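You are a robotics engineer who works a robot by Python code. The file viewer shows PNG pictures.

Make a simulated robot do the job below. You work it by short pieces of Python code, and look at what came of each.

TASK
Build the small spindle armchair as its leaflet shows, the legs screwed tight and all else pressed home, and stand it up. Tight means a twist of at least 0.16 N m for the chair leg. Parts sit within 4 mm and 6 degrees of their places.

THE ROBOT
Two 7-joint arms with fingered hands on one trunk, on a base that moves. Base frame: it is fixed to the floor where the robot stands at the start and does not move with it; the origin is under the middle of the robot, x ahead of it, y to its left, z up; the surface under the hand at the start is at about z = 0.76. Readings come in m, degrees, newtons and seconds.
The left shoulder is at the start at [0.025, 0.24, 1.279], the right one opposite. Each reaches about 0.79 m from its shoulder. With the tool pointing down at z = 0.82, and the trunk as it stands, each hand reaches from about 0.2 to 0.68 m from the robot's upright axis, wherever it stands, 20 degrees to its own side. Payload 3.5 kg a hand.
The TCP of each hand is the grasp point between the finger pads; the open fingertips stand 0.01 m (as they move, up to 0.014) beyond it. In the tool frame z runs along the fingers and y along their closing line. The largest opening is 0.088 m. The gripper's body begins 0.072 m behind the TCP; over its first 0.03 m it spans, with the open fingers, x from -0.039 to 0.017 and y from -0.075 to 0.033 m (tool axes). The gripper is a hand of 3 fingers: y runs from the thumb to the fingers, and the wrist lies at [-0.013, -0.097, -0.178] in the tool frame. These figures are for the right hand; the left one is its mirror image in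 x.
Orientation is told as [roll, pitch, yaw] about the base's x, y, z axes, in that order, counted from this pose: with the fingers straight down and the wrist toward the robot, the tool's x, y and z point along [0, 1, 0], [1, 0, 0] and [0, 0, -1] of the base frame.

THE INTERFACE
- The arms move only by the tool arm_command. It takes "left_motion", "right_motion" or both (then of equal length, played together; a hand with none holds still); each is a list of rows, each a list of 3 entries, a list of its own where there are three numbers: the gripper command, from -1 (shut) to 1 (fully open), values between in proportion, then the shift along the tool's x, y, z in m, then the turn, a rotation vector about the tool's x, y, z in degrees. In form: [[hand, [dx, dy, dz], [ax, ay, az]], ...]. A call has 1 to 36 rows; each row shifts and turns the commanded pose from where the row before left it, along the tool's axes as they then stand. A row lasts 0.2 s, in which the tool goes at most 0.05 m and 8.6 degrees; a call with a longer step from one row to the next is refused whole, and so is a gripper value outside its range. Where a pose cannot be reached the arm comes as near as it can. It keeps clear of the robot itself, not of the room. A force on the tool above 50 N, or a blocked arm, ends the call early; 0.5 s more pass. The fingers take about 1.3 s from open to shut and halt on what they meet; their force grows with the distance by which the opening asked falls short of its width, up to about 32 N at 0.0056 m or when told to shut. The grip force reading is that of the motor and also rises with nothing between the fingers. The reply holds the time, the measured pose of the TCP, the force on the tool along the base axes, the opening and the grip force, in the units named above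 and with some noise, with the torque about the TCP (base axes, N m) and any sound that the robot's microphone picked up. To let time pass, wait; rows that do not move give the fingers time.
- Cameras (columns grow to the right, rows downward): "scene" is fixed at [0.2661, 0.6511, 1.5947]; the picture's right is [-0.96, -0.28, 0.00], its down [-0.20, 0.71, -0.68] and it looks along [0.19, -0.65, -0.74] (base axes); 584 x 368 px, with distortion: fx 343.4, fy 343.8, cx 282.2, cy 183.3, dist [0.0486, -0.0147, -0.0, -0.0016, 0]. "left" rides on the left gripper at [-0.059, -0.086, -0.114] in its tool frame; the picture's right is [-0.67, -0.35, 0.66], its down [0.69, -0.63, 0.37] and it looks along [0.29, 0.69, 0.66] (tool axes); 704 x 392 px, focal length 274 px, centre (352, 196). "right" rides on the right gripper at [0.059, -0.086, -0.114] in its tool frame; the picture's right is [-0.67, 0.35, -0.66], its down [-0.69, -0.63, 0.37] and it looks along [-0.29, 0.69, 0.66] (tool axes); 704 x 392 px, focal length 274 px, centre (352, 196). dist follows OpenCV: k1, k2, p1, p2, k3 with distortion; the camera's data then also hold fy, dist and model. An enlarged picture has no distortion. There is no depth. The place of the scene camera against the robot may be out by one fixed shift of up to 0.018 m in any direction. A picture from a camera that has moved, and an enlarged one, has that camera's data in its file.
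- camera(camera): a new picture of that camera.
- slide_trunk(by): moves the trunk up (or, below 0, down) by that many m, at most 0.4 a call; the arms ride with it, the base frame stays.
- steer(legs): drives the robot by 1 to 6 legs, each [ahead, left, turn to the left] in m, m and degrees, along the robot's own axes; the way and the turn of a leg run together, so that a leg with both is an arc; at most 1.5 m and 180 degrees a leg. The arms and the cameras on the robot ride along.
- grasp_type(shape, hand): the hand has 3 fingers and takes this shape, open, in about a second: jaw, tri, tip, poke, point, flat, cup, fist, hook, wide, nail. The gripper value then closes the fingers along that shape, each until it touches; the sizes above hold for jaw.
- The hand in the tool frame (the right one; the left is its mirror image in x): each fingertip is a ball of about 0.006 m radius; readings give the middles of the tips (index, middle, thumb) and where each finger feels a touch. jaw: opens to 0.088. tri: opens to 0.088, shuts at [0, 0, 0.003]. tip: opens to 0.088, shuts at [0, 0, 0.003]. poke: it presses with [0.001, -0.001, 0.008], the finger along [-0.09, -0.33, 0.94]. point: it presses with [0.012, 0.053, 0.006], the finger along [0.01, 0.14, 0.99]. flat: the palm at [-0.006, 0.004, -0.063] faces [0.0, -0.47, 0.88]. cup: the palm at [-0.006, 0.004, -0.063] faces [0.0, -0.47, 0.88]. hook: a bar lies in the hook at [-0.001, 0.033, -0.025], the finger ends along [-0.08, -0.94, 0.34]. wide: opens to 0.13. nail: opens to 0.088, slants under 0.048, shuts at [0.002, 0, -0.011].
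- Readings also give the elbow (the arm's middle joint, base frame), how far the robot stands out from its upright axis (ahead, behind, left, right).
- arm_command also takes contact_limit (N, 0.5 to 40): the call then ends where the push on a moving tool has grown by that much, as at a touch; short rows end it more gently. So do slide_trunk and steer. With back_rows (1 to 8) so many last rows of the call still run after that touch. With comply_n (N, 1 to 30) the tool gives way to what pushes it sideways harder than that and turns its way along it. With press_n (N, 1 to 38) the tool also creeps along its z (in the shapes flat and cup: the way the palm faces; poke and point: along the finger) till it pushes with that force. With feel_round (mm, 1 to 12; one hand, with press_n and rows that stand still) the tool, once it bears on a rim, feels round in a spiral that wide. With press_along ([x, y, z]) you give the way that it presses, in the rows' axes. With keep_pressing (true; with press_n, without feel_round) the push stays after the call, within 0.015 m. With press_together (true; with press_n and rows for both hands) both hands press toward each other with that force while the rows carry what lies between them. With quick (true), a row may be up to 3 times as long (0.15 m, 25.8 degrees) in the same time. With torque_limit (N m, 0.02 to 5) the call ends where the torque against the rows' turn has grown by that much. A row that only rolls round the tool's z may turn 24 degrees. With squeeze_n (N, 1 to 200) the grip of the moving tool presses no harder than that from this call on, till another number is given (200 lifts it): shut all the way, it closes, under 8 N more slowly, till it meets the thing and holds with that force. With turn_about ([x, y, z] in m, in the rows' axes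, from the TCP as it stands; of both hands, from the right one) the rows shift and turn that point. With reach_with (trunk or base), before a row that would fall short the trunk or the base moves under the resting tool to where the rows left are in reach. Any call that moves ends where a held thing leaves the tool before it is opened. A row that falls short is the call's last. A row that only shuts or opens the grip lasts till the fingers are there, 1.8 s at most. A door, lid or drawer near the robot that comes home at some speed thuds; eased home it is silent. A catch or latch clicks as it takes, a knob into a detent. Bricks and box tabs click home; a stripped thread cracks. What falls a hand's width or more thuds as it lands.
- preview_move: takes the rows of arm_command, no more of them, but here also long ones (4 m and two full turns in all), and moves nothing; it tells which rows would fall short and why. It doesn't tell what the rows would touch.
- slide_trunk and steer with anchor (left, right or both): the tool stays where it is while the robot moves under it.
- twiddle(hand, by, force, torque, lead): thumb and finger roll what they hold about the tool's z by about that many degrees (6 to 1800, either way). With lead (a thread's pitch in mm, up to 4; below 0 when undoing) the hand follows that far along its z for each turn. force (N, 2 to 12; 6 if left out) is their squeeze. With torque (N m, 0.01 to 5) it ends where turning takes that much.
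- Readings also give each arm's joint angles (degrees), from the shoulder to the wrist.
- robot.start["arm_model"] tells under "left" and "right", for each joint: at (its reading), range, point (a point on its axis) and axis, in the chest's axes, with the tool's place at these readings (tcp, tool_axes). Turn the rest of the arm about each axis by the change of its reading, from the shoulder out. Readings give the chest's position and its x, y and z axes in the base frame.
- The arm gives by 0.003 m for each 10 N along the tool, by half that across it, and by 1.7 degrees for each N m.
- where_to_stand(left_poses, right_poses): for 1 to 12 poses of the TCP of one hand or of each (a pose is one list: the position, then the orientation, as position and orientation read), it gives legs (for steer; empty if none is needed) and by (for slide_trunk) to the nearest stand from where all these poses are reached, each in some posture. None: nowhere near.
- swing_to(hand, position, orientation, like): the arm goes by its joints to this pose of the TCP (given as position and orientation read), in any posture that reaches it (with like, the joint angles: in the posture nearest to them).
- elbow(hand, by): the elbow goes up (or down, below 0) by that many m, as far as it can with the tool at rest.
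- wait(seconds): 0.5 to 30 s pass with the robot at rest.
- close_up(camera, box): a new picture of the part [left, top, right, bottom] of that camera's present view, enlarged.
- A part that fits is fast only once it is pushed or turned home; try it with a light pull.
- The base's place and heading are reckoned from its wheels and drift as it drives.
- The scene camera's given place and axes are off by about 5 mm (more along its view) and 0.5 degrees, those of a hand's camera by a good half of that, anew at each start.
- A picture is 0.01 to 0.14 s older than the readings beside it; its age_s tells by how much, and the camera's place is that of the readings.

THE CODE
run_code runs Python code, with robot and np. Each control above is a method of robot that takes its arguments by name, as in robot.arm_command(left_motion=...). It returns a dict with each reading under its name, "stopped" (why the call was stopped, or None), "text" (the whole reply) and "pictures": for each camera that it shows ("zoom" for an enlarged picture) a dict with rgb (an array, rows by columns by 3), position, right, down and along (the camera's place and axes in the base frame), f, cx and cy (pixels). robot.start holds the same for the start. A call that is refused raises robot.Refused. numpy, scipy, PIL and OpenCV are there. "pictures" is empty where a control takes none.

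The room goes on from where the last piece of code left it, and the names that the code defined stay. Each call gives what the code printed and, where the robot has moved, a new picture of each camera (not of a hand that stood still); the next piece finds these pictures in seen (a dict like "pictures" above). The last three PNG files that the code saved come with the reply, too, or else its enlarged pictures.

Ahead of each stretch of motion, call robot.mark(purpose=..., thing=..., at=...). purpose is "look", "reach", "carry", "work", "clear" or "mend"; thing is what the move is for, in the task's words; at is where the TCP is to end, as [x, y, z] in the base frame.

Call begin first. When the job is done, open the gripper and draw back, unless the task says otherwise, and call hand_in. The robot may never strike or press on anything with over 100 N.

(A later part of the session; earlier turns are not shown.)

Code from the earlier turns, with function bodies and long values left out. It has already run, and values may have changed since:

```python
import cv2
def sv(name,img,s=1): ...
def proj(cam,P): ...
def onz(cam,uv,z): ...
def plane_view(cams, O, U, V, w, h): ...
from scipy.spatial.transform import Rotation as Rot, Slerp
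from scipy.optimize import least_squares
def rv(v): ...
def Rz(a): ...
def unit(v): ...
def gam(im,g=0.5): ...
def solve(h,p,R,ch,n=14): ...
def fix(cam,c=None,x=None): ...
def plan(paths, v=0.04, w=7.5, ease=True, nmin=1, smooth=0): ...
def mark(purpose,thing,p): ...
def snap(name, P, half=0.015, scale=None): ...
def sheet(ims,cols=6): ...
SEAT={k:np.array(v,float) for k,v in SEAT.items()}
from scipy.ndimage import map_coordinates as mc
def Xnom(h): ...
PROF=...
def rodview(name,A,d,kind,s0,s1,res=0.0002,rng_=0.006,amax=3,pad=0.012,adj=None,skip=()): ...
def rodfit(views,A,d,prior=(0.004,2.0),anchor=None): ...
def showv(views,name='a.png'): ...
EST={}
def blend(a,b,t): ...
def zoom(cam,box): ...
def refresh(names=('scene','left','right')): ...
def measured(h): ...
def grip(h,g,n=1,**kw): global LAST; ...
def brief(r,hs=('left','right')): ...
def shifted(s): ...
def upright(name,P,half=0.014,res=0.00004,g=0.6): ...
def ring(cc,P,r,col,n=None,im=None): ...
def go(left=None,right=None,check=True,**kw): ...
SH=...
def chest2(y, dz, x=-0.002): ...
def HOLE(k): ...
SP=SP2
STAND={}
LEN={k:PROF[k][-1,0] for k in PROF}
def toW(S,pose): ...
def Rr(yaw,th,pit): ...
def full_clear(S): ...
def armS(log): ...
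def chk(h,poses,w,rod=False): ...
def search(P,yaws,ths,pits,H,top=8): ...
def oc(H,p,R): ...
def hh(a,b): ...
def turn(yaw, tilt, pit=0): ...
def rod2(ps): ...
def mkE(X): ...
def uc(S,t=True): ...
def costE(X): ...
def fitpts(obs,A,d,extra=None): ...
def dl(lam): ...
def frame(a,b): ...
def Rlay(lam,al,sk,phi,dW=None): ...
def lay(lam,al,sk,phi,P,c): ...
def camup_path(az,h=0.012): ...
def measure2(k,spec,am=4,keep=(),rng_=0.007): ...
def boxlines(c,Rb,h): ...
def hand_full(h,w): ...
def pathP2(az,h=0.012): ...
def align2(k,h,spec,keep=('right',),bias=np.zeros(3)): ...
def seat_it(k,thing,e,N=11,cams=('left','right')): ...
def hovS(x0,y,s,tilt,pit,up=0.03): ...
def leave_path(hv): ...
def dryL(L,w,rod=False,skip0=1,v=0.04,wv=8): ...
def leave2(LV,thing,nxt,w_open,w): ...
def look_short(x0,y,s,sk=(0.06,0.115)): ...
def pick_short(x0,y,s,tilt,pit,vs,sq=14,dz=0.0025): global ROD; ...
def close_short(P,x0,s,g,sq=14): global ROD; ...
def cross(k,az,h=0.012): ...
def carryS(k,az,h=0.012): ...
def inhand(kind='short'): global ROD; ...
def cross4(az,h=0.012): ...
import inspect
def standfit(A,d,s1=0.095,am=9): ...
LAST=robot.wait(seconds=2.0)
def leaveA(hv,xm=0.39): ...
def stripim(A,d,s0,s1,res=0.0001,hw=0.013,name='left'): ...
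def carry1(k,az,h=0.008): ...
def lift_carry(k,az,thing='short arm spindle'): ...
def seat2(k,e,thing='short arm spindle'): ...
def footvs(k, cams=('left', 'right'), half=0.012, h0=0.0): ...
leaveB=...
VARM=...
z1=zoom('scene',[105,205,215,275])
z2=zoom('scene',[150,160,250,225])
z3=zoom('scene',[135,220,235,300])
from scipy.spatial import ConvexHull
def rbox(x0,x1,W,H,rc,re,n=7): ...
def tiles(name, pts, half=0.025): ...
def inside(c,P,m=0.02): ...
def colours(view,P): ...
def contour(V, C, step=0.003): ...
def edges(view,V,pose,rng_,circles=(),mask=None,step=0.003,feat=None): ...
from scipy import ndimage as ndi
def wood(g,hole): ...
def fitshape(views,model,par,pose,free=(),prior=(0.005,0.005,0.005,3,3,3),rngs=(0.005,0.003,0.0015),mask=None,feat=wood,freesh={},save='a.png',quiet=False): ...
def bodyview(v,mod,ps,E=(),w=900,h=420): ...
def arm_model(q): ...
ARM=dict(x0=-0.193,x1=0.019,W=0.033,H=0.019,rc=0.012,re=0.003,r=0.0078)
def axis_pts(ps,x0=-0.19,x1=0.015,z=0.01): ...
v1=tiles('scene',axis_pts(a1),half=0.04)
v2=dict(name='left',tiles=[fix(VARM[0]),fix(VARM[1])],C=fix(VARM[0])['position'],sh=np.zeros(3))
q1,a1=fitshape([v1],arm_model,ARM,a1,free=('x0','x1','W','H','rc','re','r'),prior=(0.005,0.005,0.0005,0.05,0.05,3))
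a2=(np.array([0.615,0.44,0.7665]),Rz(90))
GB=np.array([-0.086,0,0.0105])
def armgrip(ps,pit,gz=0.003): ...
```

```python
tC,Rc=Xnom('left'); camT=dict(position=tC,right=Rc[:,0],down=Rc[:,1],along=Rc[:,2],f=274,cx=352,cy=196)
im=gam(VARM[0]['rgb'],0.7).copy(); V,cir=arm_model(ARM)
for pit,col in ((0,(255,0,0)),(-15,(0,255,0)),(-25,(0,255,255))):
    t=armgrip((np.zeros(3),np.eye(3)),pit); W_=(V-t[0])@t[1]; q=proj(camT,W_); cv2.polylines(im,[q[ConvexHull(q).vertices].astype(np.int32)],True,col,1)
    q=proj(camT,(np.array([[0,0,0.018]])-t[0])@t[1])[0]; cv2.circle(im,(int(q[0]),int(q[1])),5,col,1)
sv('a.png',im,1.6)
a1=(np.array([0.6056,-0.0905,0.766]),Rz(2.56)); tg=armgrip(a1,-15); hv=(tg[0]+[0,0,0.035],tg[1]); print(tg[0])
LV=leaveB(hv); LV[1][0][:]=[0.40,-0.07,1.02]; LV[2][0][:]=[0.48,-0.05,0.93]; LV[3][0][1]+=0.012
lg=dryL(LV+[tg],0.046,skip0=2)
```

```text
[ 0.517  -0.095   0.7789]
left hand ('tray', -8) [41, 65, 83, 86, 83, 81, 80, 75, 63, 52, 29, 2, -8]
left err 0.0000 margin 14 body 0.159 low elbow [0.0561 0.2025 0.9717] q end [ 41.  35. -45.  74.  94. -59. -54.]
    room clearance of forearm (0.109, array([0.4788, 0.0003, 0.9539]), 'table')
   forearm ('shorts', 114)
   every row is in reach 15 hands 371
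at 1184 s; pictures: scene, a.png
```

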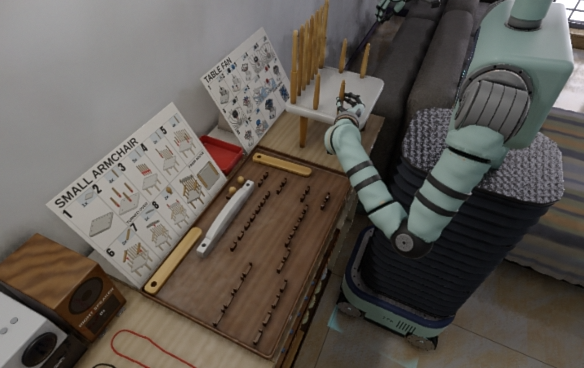

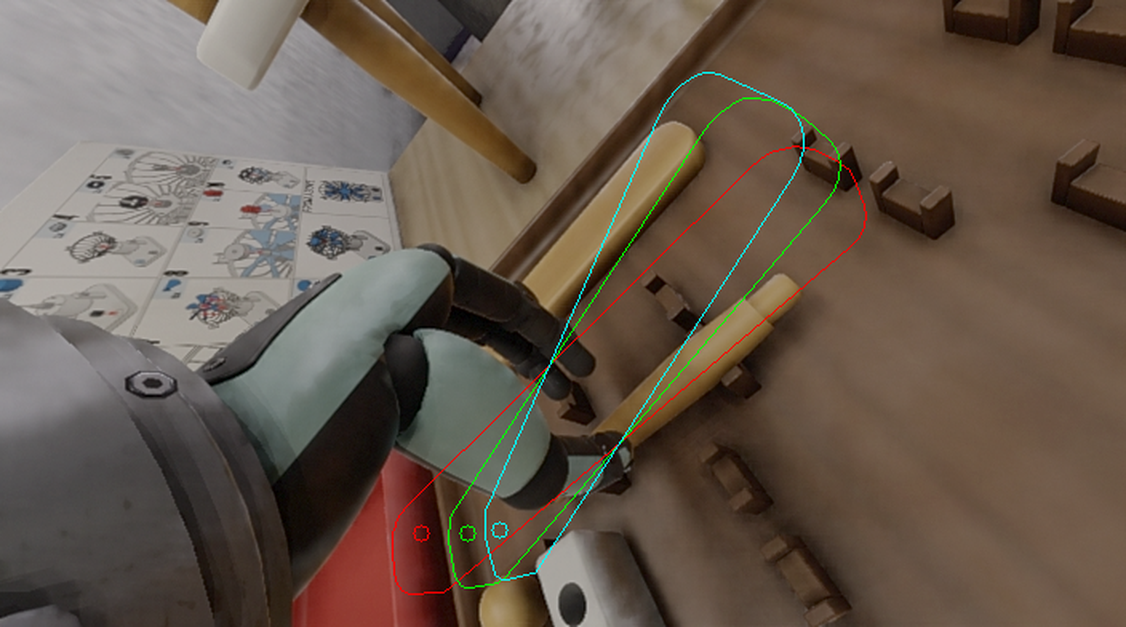

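```python
leave2(LV,'short arm spindle','armrest',0.034,0.047)
refresh()
def handmask():
    return np.r_[toW(hand_full('left',max(LAST['left_gripper_width'],0.003)),EST['left']),toW(hand_full('right',0.003),EST['right'])]
vl=tiles('left',axis_pts(a1),half=0.035)
q1,a1=fitshape([vl,v1,v2],arm_model,ARM,a1,free=('x0','x1','W','H','rc','re','r'),prior=(0.005,0.005,0.002,0.05,0.05,3),mask=handmask(),freesh={1:0.003,2:0.001}); print({k:round(float(v),4) for k,v in q1.items()},a1[0],np.degrees(np.arctan2(a1[1][1,0],a1[1][0,0])))
```

```text
t 1186.2 stopped: None | trunk [-0.281, 0.173]
  left T [ 0.3711 -0.1951  1.0188] rpy [  89.8   -0.6 -132.7] F [-0.2 -0.5  0.1] mean [-0.52 -0.09  0.78] M [-0.01 -0.01  0.02] w 0.0348 grip 0.1 q [7, 29, -19, 126, 113, -57, -131]
     tips [[-0.0043, 0.0228, 0.0036], [0.0098, 0.024, 0.0031], [0.0006, -0.024, 0.002]]
t 1189.5 stopped: None | trunk [-0.281, 0.173]
  left T [ 0.5198 -0.0941  0.8087] rpy [ 14.5  -0.1 -87.5] F [ 0.1 -0.4 -0.2] M [-0.02  0.05 -0.01] w 0.0458 grip 0.0 q [42, 39, -44, 80, 95, -62, -48]
   off target left [ 2.6  0.4 -4.5] mm [-0.1  0.5 -0.1] elbow [0.2386 0.1527 1.026 ]
   left n 88 med mm 0.11 sh [0. 0. 0.]
   scene n 148 med mm 0.04 sh [-1.8 -0.  -5.1]
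   left n 106 med mm 0.22 sh [ 0.1  2.4 -0. ]
{'x0': -0.1902, 'x1': 0.0228, 'W': 0.0359, 'H': 0.0167, 'rc': 0.0144, 're': 0.0032, 'r': 0.0075} [ 0.6028 -0.0907  0.7629] 2.730758165911924
at 1190 s; pictures: scene, left, a.png
```

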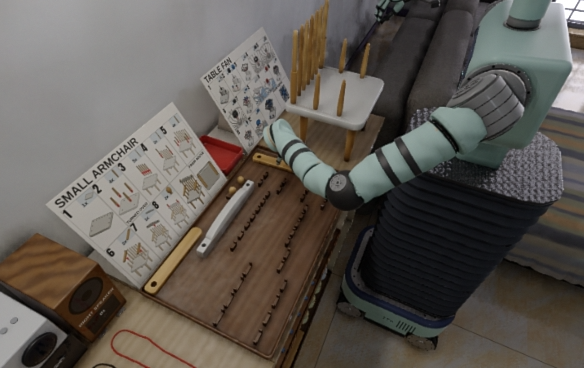

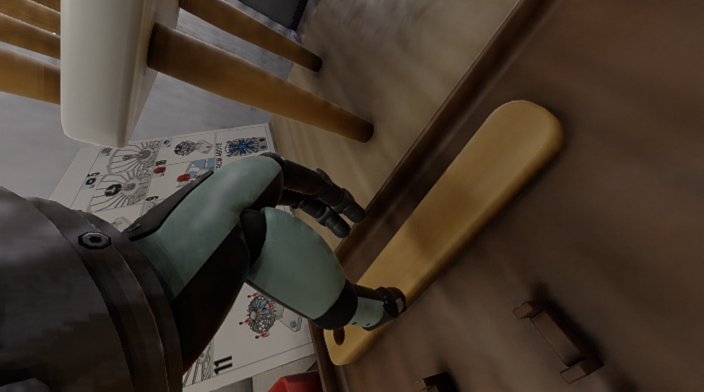

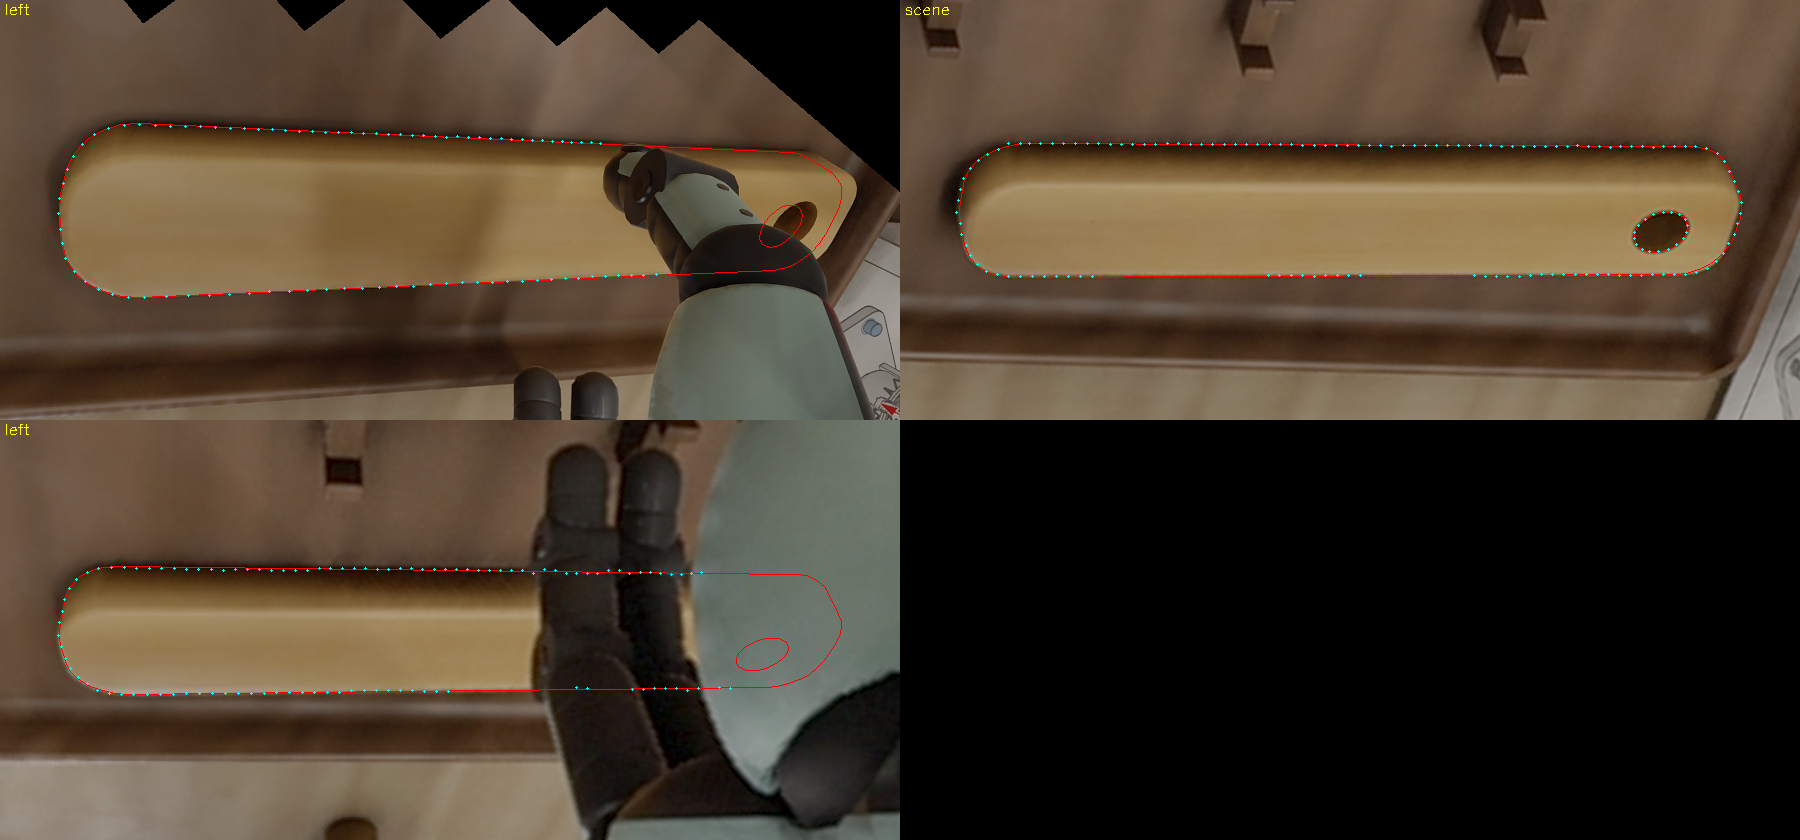

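```python
src=inspect.getsource(edges)
src=src.replace("np.exp(-0.5*(tt/(rng_*0.9))**2); k=sc.argmax()","np.exp(-0.5*(tt/(rng_*1.6))**2)\n        ins=col[np.clip(np.arange(len(tt))-int(2*sg+3),0,None)]; sc=sc*ISIN(ins); k=sc.argmax()")
src=src.replace("<S[:,3]+0.003","<S[:,3]-0.006")
open('/tmp/edges_src.py','w').write(src); exec(compile(src,'/tmp/edges_src.py','exec'),globals())
ISIN=lambda c:((c[:,0]-c[:,2])/(c[:,0]+c[:,2]+6)>0.14)*1.0
for v in (v1,v2): v['sh']=np.zeros(3)
a1=(np.array([0.604,-0.089,0.767]),Rz(2.6))
q1,a1=fitshape([vl,v1,v2],arm_model,ARM,a1,free=('x0','x1','W','H','rc','re','r'),prior=(0.005,0.005,0.003,0.3,0.3,3),rngs=(0.005,0.003,0.002,0.0015),freesh={1:0.002,2:0.001}); print({k:round(float(v),4) for k,v in q1.items()},a1[0],Rot.from_matrix(a1[1]).as_euler('xyz',degrees=True))
```

```text
left n 142 med mm 0.11 sh [0. 0. 0.]
   scene n 171 med mm 0.1 sh [-0.5 -0.  -4.4]
   left n 106 med mm 0.18 sh [0.  1.9 0.8]
{'x0': -0.1896, 'x1': 0.0226, 'W': 0.0349, 'H': 0.0173, 'rc': 0.0134, 're': 0.0036, 'r': 0.0074} [ 0.6026 -0.0885  0.7663] [-2.6794 -0.6283  3.2289]
at 1190 s; pictures: a.png
```

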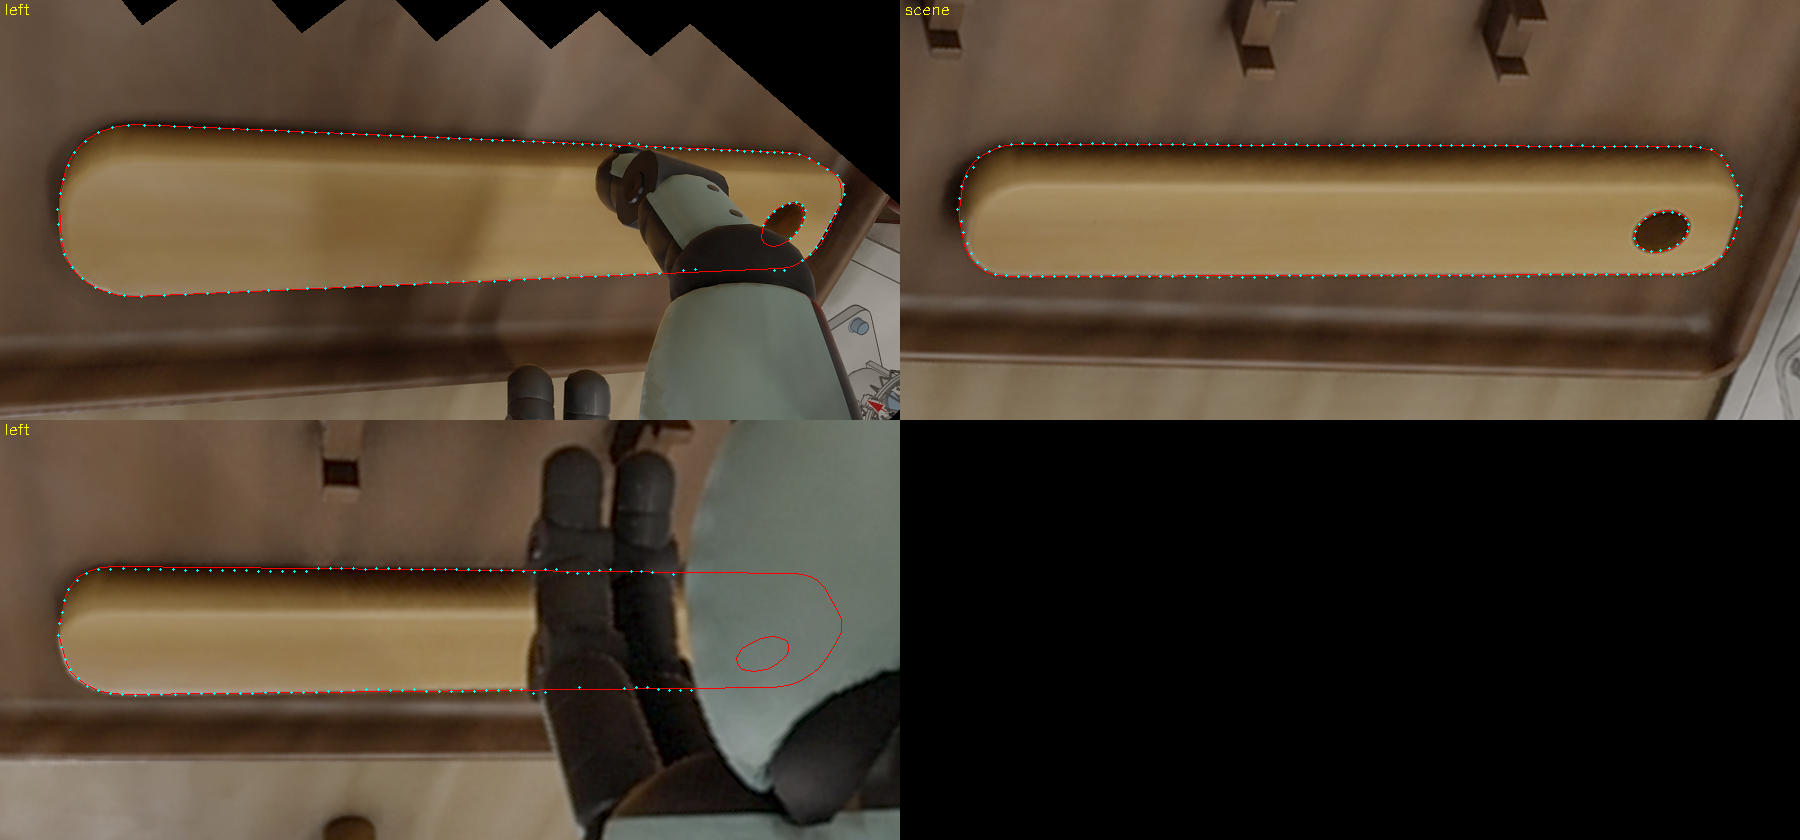

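```python
src=inspect.getsource(fitshape)
src=src.replace("np.r_[((pts(x)-E)*N).sum(1)*Wt/(rg*0.2),x/pr*2],x,loss='cauchy',x_scale=pr)","np.r_[cau(((pts(x)-E)*N).sum(1)/(rg*0.2))*Wt,x/pr*2],x,x_scale=pr)")
cau=lambda r:np.sign(r)*np.sqrt(np.log1p(r*r))
open('/tmp/fs_src.py','w').write(src); exec(compile(src,'/tmp/fs_src.py','exec'),globals())
for v in (v1,v2): v['sh']=np.zeros(3)
a1=(np.array([0.603,-0.089,0.766]),Rz(2.9)); ARM.update(x0=-0.190,x1=0.022,W=0.035,H=0.018,rc=0.013,re=0.003,r=0.0077)
q1,a1=fitshape([vl,v1,v2],arm_model,ARM,a1,free=('x0','x1','W','H','rc','re','r'),prior=(0.005,0.005,0.003,0.2,0.3,3),rngs=(0.004,0.003,0.002,0.0015),freesh={1:0.003,2:0.001}); print({k:round(float(v),4) for k,v in q1.items()},a1[0],Rot.from_matrix(a1[1]).as_euler('xyz',degrees=True))
print(a1[0]+a1[1]@GB)
```

```text
left n 142 med mm 0.13 sh [0. 0. 0.]
   scene n 171 med mm 0.11 sh [-1.   1.4 -2.8]
   left n 106 med mm 0.16 sh [-0.2  0.7 -0.2]
{'x0': -0.1902, 'x1': 0.0225, 'W': 0.0347, 'H': 0.017, 'rc': 0.0133, 're': 0.0026, 'r': 0.0076} [ 0.6034 -0.0886  0.7657] [-0.053  -0.3959  3.0654]
[ 0.5174 -0.0932  0.7756]
at 1190 s; pictures: a.png
```

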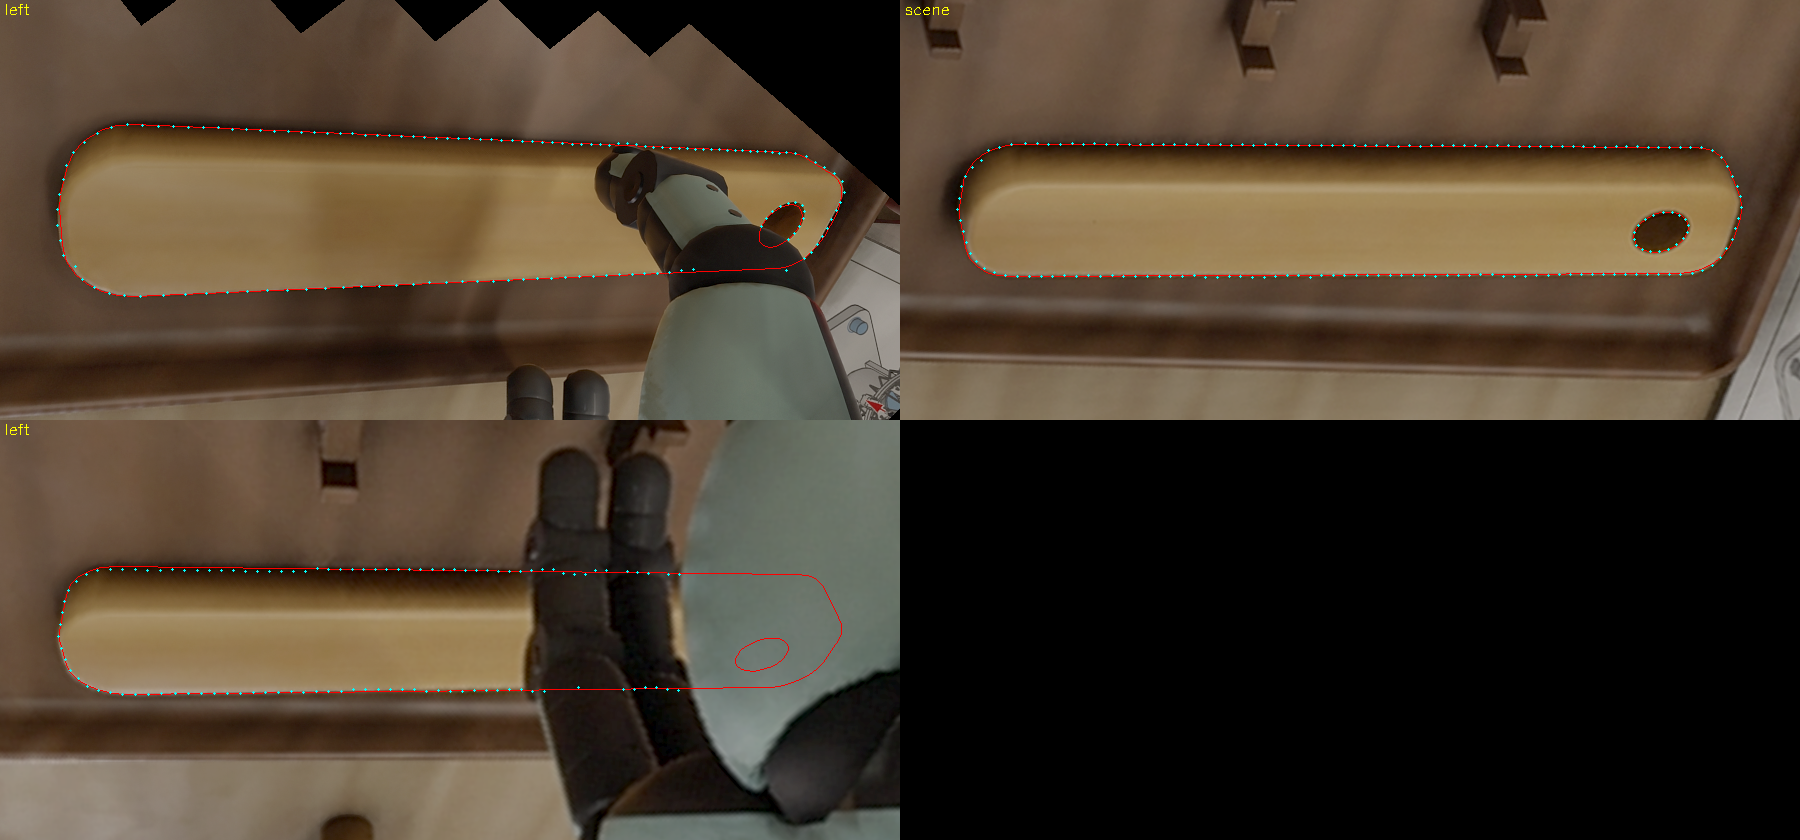

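```python
ARM.update(q1); a1=(a1[0]-[0,0,0.0005],Rz(3.0)); GB=np.array([-0.086,0,0.0098]); tg=armgrip(a1,-15)
mark('reach','armrest',tg[0])
go(left=[(tg[0]+[0,0,0.014],tg[1])],v=0.012,quiet=True); go(left=[tg],v=0.006,contact_limit=2.5,hold=1,quiet=True); EST['left']=measured('left'); brief(LAST,['left']); print('off',np.round((EST['left'][0]-tg[0])*1000,1))
assert not LAST['stopped'] and abs((EST['left'][0]-tg[0])[2])<0.0025
grip('left',-1,n=2,squeeze_n=13); EST['left']=measured('left'); refresh(('left',))
vl=tiles('left',axis_pts(a1),half=0.035); _,a1b=fitshape([vl],arm_model,ARM,a1,prior=(0.003,0.003,0.001,0.5,0.5,3),rngs=(0.004,0.002,0.0015)); print(a1b[0],Rot.from_matrix(a1b[1]).as_euler('xyz',degrees=True))
p,R=EST['left']; print('touch in body',np.round((p+np.array(LAST['left_touch'])@R.T-a1b[0])@a1b[1]*1000,1))
HELD=(R.T@(a1b[0]-p),R.T@a1b[1])
```

```text
t 1191.6 stopped: None | trunk [-0.281, 0.173]
  left T [ 0.516  -0.094   0.7776] rpy [ 15.1  -0.2 -87. ] F [-0.7 -0.2  0. ] M [ 0.03 -0.01  0.01] w 0.0458 grip 0.1 q [40, 36, -45, 76, 93, -58, -53]
off [ 1.  -0.3  0.4]
t 1193.3 stopped: None | trunk [-0.281, 0.173]
  left T [ 0.5159 -0.0942  0.7777] rpy [ 15.2  -0.1 -87. ] F [-1.  -0.3  0.8] mean [ 0.12 -0.1   0.19] M [ 0.01  0.   -0.03] w 0.0286 grip 12.9 q [40, 36, -45, 76, 93, -58, -53]
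     touch [[-0.0044, 0.0153, 0.0034], [0.0099, 0.0155, 0.0036], [-0.0004, -0.0181, 0.0019]]
     tips [[-0.0052, 0.019, 0.0027], [0.0092, 0.019, 0.0026], [-0.0004, -0.0216, 0.0019]]
   left n 142 med mm 0.11 sh [0. 0. 0.]
[ 0.6039 -0.0884  0.7668] [-0.0616 -0.1723  3.4258]
touch in body [[-91.8 -15.8   7. ]
 [-77.9 -16.1  10.5]
 [-88.1  17.6   9.5]]
at 1193 s; pictures: scene, left, a.png
```

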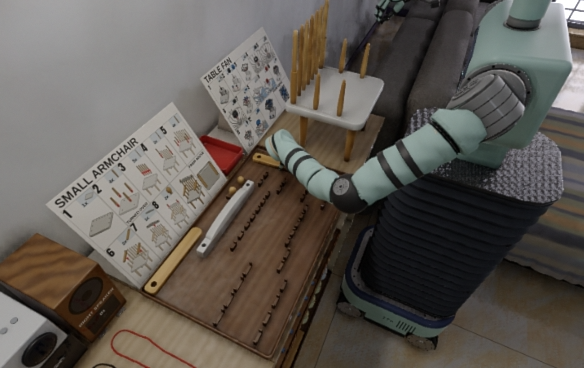

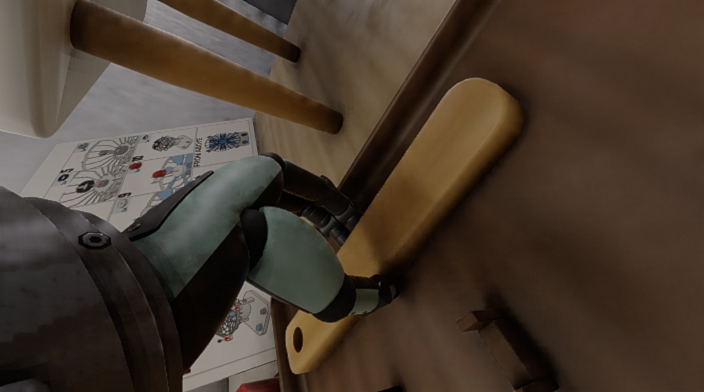

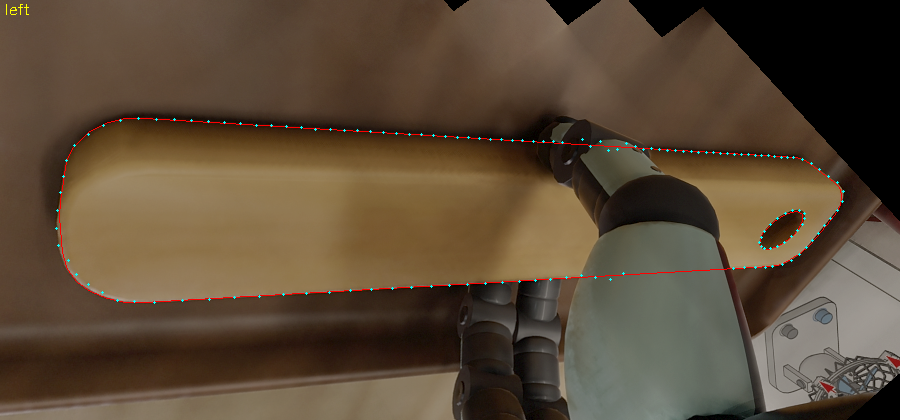

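```python
def heldpose(P,Rb):
    R=Rb@HELD[1].T; return (np.asarray(P)-R@HELD[0],R)
def heldnow(ps=None):
    p,R=ps or EST['left']; return (p+R@HELD[0],R@HELD[1])
ARMS=np.array([[x,y,0.009,0.009] for x in np.linspace(-0.182,0.014,15) for y in (-0.009,0.009)])
def dryH(L,w,S,skip0=1,v=0.04,wv=8):
    lg=dryL(L,w,skip0=skip0,v=v,wv=wv); pl=plan({'left':[EST['left']]+L},v,wv,smooth=1)
    print('   held',[full_clear(toW(S,heldnow(ps)))[1] for ps in pl['left']]); print('   q',[np.round(l[5]).astype(int).tolist() for l in lg[::4]]); return lg
ZT=0.246-0.015
p,R=EST['left']; t=heldpose(HOLE('hP2')-SH['left']+[0,0,ZT+0.012],SP[1]); print(t[0])
def wp(pos,f): return (np.array(pos,float),blend((p,R),t,f)[1])
L=[(p+[0,0.002,0.03],R),wp([0.49,-0.07,0.92],0.2),wp([0.42,-0.08,1.08],0.5),wp([0.385,-0.19,1.17],0.8),wp([0.385,-0.33,1.21],1),wp([0.41,-0.43,1.222],1),t]
lg=dryH(L+[(t[0]-[0,0,0.135],t[1])],0.03,ARMS)
```

```text
[ 0.44   -0.4449  1.2118]
left hand ('hA3_', 10) [36, 55, 58, 64, 71, 71, 73, 69, 58, 51, 61, 81, 94, 117, 122, 118, 110, 93, 75, 66, 42, 16, 10]
left err 0.0001 margin 20 body 0.076 low elbow [0.2343 0.1731 1.0387] q end [ 93.   9. -62.  76.  94. -72.  10.]
    room clearance of forearm (0.168, array([0.4691, 0.0095, 1.0129]), 'table')
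   forearm ('hA2_', 94)
   every row is in reach 24 hands 84
   held [6, 39, 68, 86, 84, 85, 95, 94, 85, 63, 39, 23, 23, 28, 29, 30, 28, 25, 15, -3, -7, -7, -7, -7]
   q [[41, 43, -44, 87, 95, -63, -43], [48, 60, -40, 111, 106, -73, -22], [66, 65, -39, 123, 118, -81, 0], [90, 47, -49, 116, 117, -86, 21], [105, 22, -54, 88, 112, -85, 21], [98, 10, -58, 75, 101, -77, 11]]
at 1193 s; pictures: scene
```

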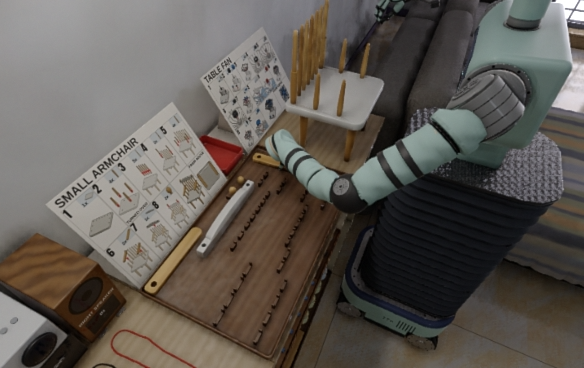

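```python
L[-1]=(t[0]+[-0.004,0,0.006],t[1]); mark('carry','armrest',t[0])
go(left=L[:1],v=0.015,quiet=True); assert not LAST['stopped'] and all(LAST['left_touch'])
go(left=L[1:],v=0.04,w=8,smooth=1,hold=1,quiet=True); EST['left']=measured('left'); brief(LAST,['left']); refresh()
ps=heldnow(); vl=tiles('left',axis_pts(ps),half=0.035); vr=tiles('right',axis_pts(ps),half=0.035)
_,ab=fitshape([vl,vr],arm_model,ARM,ps,prior=(0.003,0.003,0.003,3,3,3),rngs=(0.006,0.003,0.0015),freesh={1:0.003}); print(ab[0],Rot.from_matrix(ab[1]).as_euler('xyz',degrees=True),ps[0])
```

```text
t 1198.9 stopped: None | trunk [-0.281, 0.173]
  left T [ 0.4354 -0.4471  1.2174] rpy [ 15.1   0.  -90.4] F [0.8 0.5 0.2] M [ 0.01 -0.07  0.  ] w 0.0276 grip 13.1 q [108, 11, -54, 68, 111, -84, 11]
     touch [[-0.0048, 0.0156, 0.003], [0.0096, 0.0151, 0.0034], [0.0001, -0.0181, 0.0023]]
   left n 131 med mm 0.11 sh [0. 0. 0.]
   right n 94 med mm 0.02 sh [-0.6 -0.6 -0.4]
[ 0.5243 -0.4462  1.2083] [ 1.446  -0.7507 -0.4317] [ 0.5235 -0.4458  1.207 ]
at 1199 s; pictures: scene, left, a.png
```

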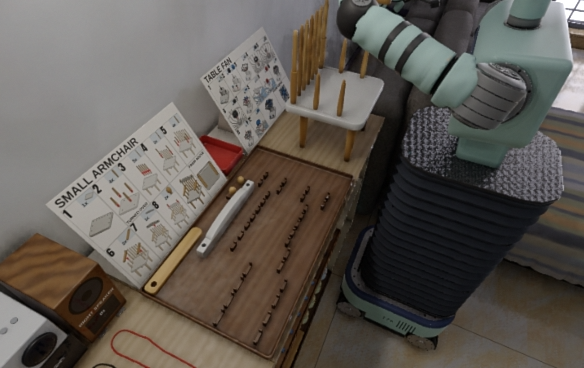

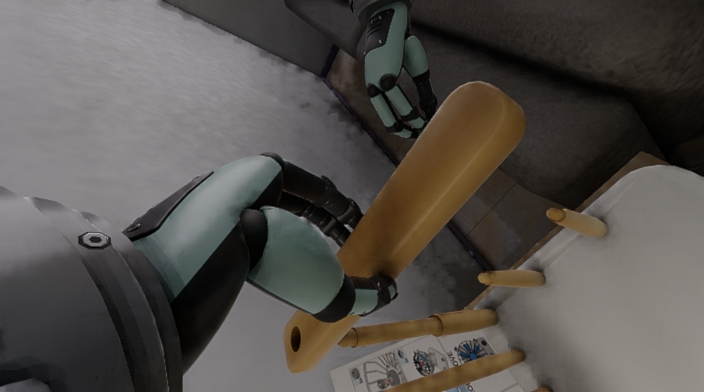

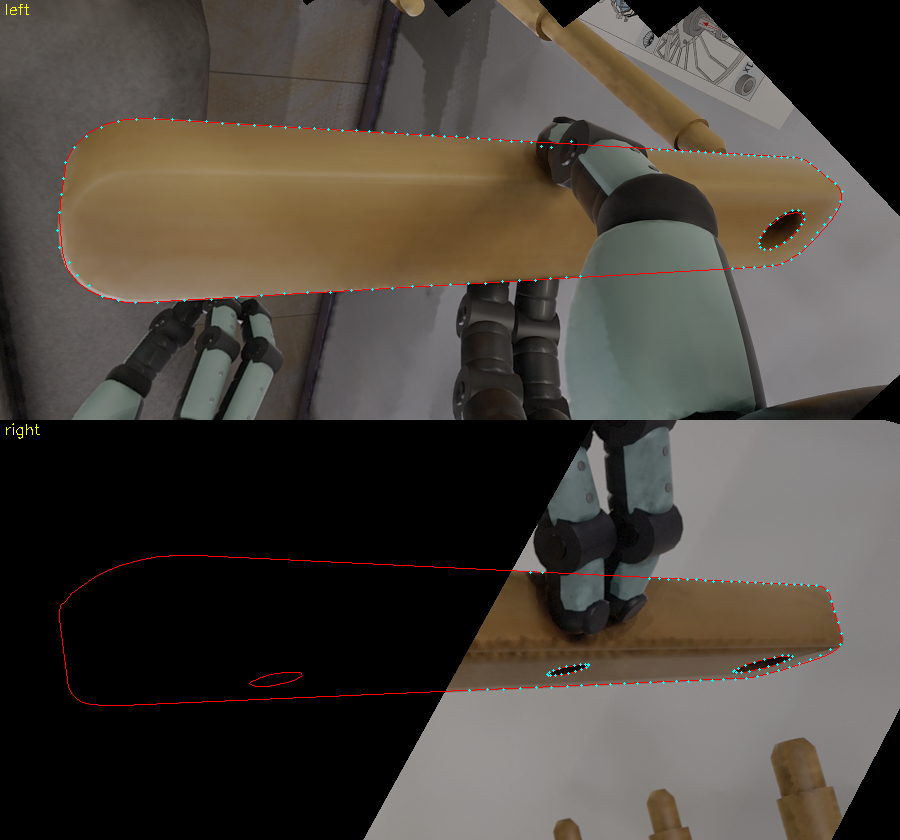

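```python
def standing(k,views,s0,s1,sh0=np.zeros(3),rng_=0.007):
    kind=STAND[k]; A=HOLE(k)-[0,0,0.015]-sh0; d=SP[1][:,2]; vs=[]
    for v in views:
        r_=rodview(v['name'],A,d,kind,s0,s1,adj=shifted(v['sh']),amax=2,rng_=rng_)
        if r_: r_['sig']=0.0003; vs.append(r_)
    ok=[r_ for r_ in vs if r_['score']>3]; A2,d2=rodfit(ok,A,d,prior=(0.005,1.5)); tip=A2+LEN[kind]*d2
    print(k,'tip',np.round(tip,4),'vs model mm',np.round((tip-A-LEN[kind]*d)*1000,1),'tilt',np.round(np.degrees(d2[:2]),1),[(r_['name'][0],round(float(r_['score']),1)) for r_ in vs]); return tip,d2,vs
allv=[]
TIP={}
for k,s0_,s1_ in (('hP2',0.13,0.238),('hA3',0.05,0.135),('hA4',0.05,0.135)):
    TIP[k],dd,vs=standing(k,[vl,vr],s0_,s1_); allv+=vs
showv(allv)
for k in TIP: print(k,'in armrest frame mm',np.round(ab[1].T@(TIP[k]-ab[0])*1000,1))
```

```text
hP2 tip [ 0.5297 -0.4446  1.1899] vs model mm [ 0.7 -0.5  0. ] tilt [0.1 0.1] [('l', 7.4), ('r', 8.4)]
hA3 tip [ 0.4522 -0.4447  1.0808] vs model mm [-0.3 -0.4 -0. ] tilt [0.1 0.1] [('l', 7.4), ('r', 2.7)]
hA4 tip [ 0.3748 -0.4453  1.0808] vs model mm [ 0.3 -0.8  0. ] tilt [0.1 0.1] [('l', 7.2), ('r', 7.5)]
hP2 in armrest frame mm [  5.1   1.2 -18.5]
hA3 in armrest frame mm [ -73.8   -2.3 -126.5]
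hA4 in armrest frame mm [-151.2   -3.4 -125.5]
at 1199 s; pictures: a.png
```

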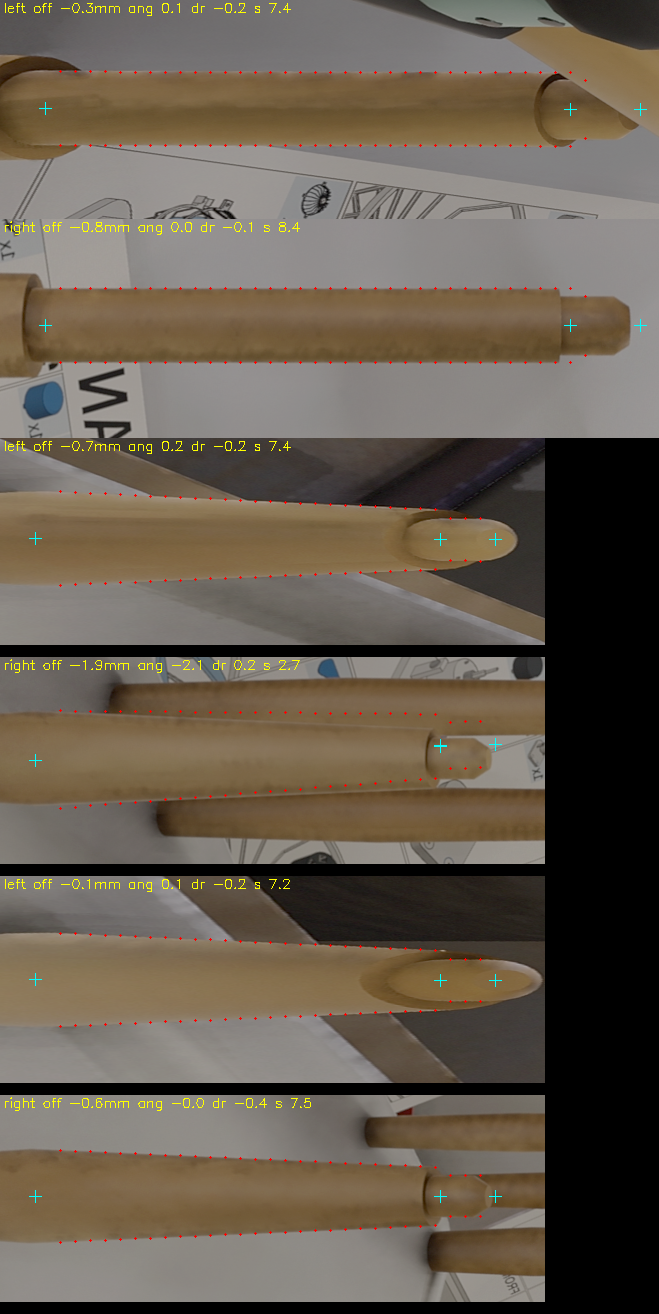

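```python
q2,ab=fitshape([vl,vr],arm_model,ARM,ab,free=('x0','x1','W','H','rc','re','r'),prior=(0.001,0.001,0.001,3,3,3),rngs=(0.002,0.0015,0.001),freesh={1:0.001}); print({k:round(float(v),4) for k,v in q2.items()},ab[0],Rot.from_matrix(ab[1]).as_euler('xyz',degrees=True))
ims=[]
for v in (vl,vr):
    SH[v['name']]=v['sh']; cc=upright(v['name'],ab[0]+[0,0,0.0],half=0.028,res=0.00008); ring(cc,ab[0],q2['r'],(255,0,0)); ring(cc,ab[0]+ab[1][:,2]*q2['H'],q2['r'],(255,0,0)); ring(cc,TIP['hP2']-[0,0,0.016],0.0075,(0,255,0)); ims.append(cc['rgb'])
sv('b.png',np.hstack(ims))
```

```text
left n 129 med mm 0.07 sh [0. 0. 0.]
   right n 95 med mm 0.04 sh [-0.5 -0.5 -0.2]
{'x0': -0.1905, 'x1': 0.0217, 'W': 0.035, 'H': 0.0167, 'rc': 0.0129, 're': 0.003, 'r': 0.0079} [ 0.5246 -0.4463  1.2085] [ 0.6563 -0.7179 -0.4695]
at 1199 s; pictures: a.png, b.png
```

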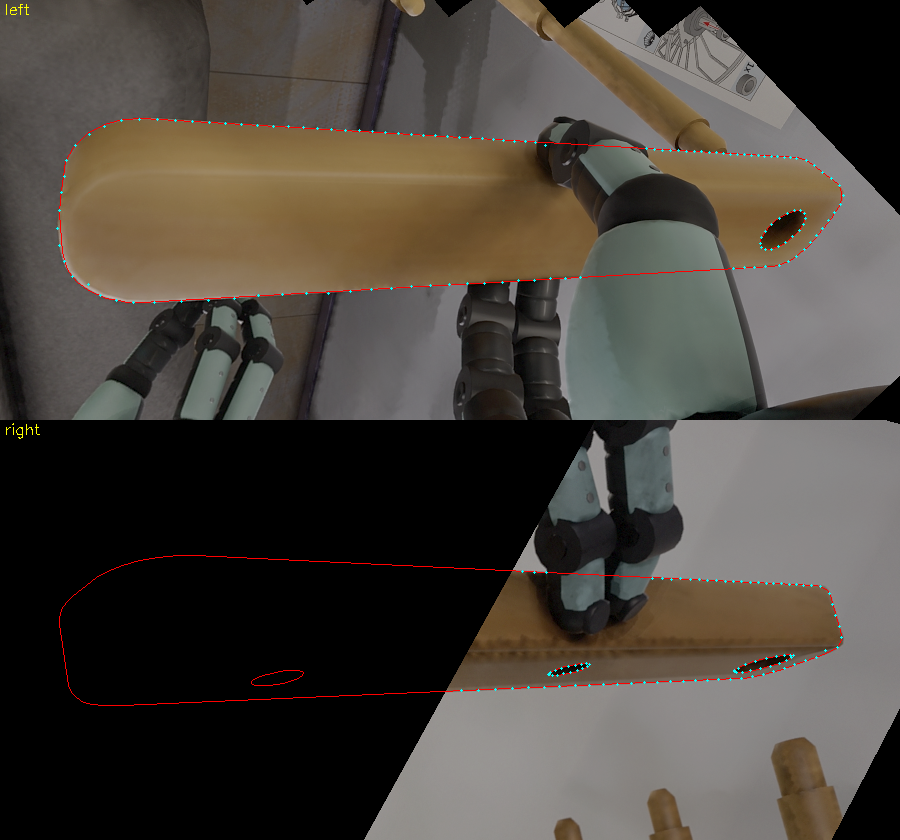

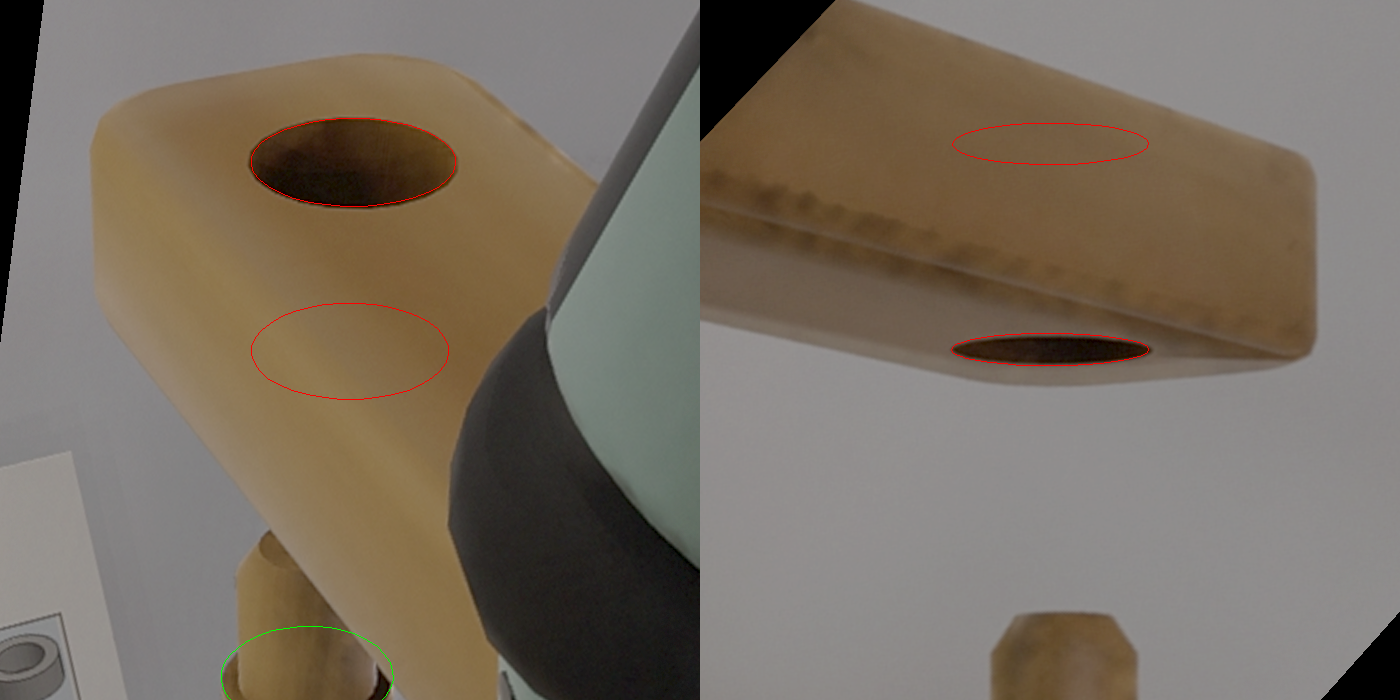

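```python
ARM.update(q2); p,R=EST['left']; HELD=(R.T@(ab[0]-p),R.T@ab[1]); RC=Rz(0.25)
Pt=np.array([0.5297,-0.4446,1.1880])
w1=heldpose(Pt+[0,0,0.006],RC); w2=heldpose(Pt+[0,0,-0.007],RC); mark('carry','armrest',w2[0]-[0,0,0.11])
go(left=[w1],v=0.006,w=1.5,hold=1,squeeze_n=22,quiet=True); EST['left']=measured('left'); brief(LAST,['left'])
def armlook(ks,names=('left','right'),show=True,sh=None,rngs=(0.004,0.002,0.001),pr=(0.002,0.002,0.002,2,3,2)):
    global HELD,ab,VW
    refresh(names); ps=heldnow(); VW=[tiles(n,axis_pts(ps),half=0.035) for n in names]; VW=[v for v in VW if v]
    for v in VW: v['sh']=SHR.get(v['name'],np.zeros(3)).copy()
    _,ab=fitshape(VW,arm_model,ARM,ps,prior=pr,rngs=rngs,freesh={i:0.002 for i in range(1,len(VW))},quiet=True)
    p,R=EST['left']; HELD=(R.T@(ab[0]-p),R.T@ab[1]); print('armrest',np.round(ab[0],4),'rpy',np.round(Rot.from_matrix(ab[1]).as_euler('xyz',degrees=True),1),'slip mm',np.round((ab[0]-ps[0])*1000,1),'sh',[np.round(v['sh']*1000,1) for v in VW[1:]])
    for v in VW: SHR[v['name']]=v['sh']; SH[v['name']]=v['sh']
    for k,(s0_,s1_) in ks.items():
        TIP[k],dd,vs=standing(k,VW,s0_,s1_); TIP[k][2]-=0.002; Q=ab[1].T@(TIP[k]-ab[0]); dl=ab[1].T@dd; Q0=Q-dl*Q[2]/dl[2] if Q[2]>0 else ab[1].T@(TIP[k]+dd*(-Q[2])-ab[0])
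        print('     ',k,'axis in armrest, off its hole mm',np.round((Q0[:2]-[SEAT[k][0],0])*1000,1),'tip over underside',round(Q[2]*1000,1))
SHR={'right':vr['sh'].copy()}
armlook({'hP2':(0.13,0.228),'hA4':(0.05,0.135)})
```

```text
t 1200.1 stopped: None | trunk [-0.281, 0.173]
  left T [ 0.4405 -0.4437  1.2032] rpy [ 14.6  -0.5 -89.8] F [-0.5 -0.5 -0.3] M [-0.    0.01  0.01] w 0.0233 grip 21.4 q [106, 11, -54, 69, 110, -83, 11]
     touch [[-0.0049, 0.0151, 0.0027], [0.0091, 0.0144, 0.0034], [0.0005, -0.0174, 0.002]]
armrest [ 0.5296 -0.4442  1.1909] rpy [ 0.2  0.9 -0.5] slip mm [-0.4 -0.7 -2.4] sh [array([ 0.1,  0.7, -1.1])]
hP2 tip [ 0.53   -0.4431  1.1899] vs model mm [1. 1. 0.] tilt [-0.  0.] [('l', 7.1), ('r', 8.5)]
      hP2 axis in armrest, off its hole mm [0.4 1.1] tip over underside -3.0
hA4 tip [ 0.3751 -0.4439  1.0808] vs model mm [0.6 0.6 0. ] tilt [0.1 0.1] [('l', 7.7), ('r', 7.5)]
      hA4 axis in armrest, off its hole mm [ 0.1 -1. ] tip over underside -114.6
at 1200 s; pictures: scene, left, a.png
```

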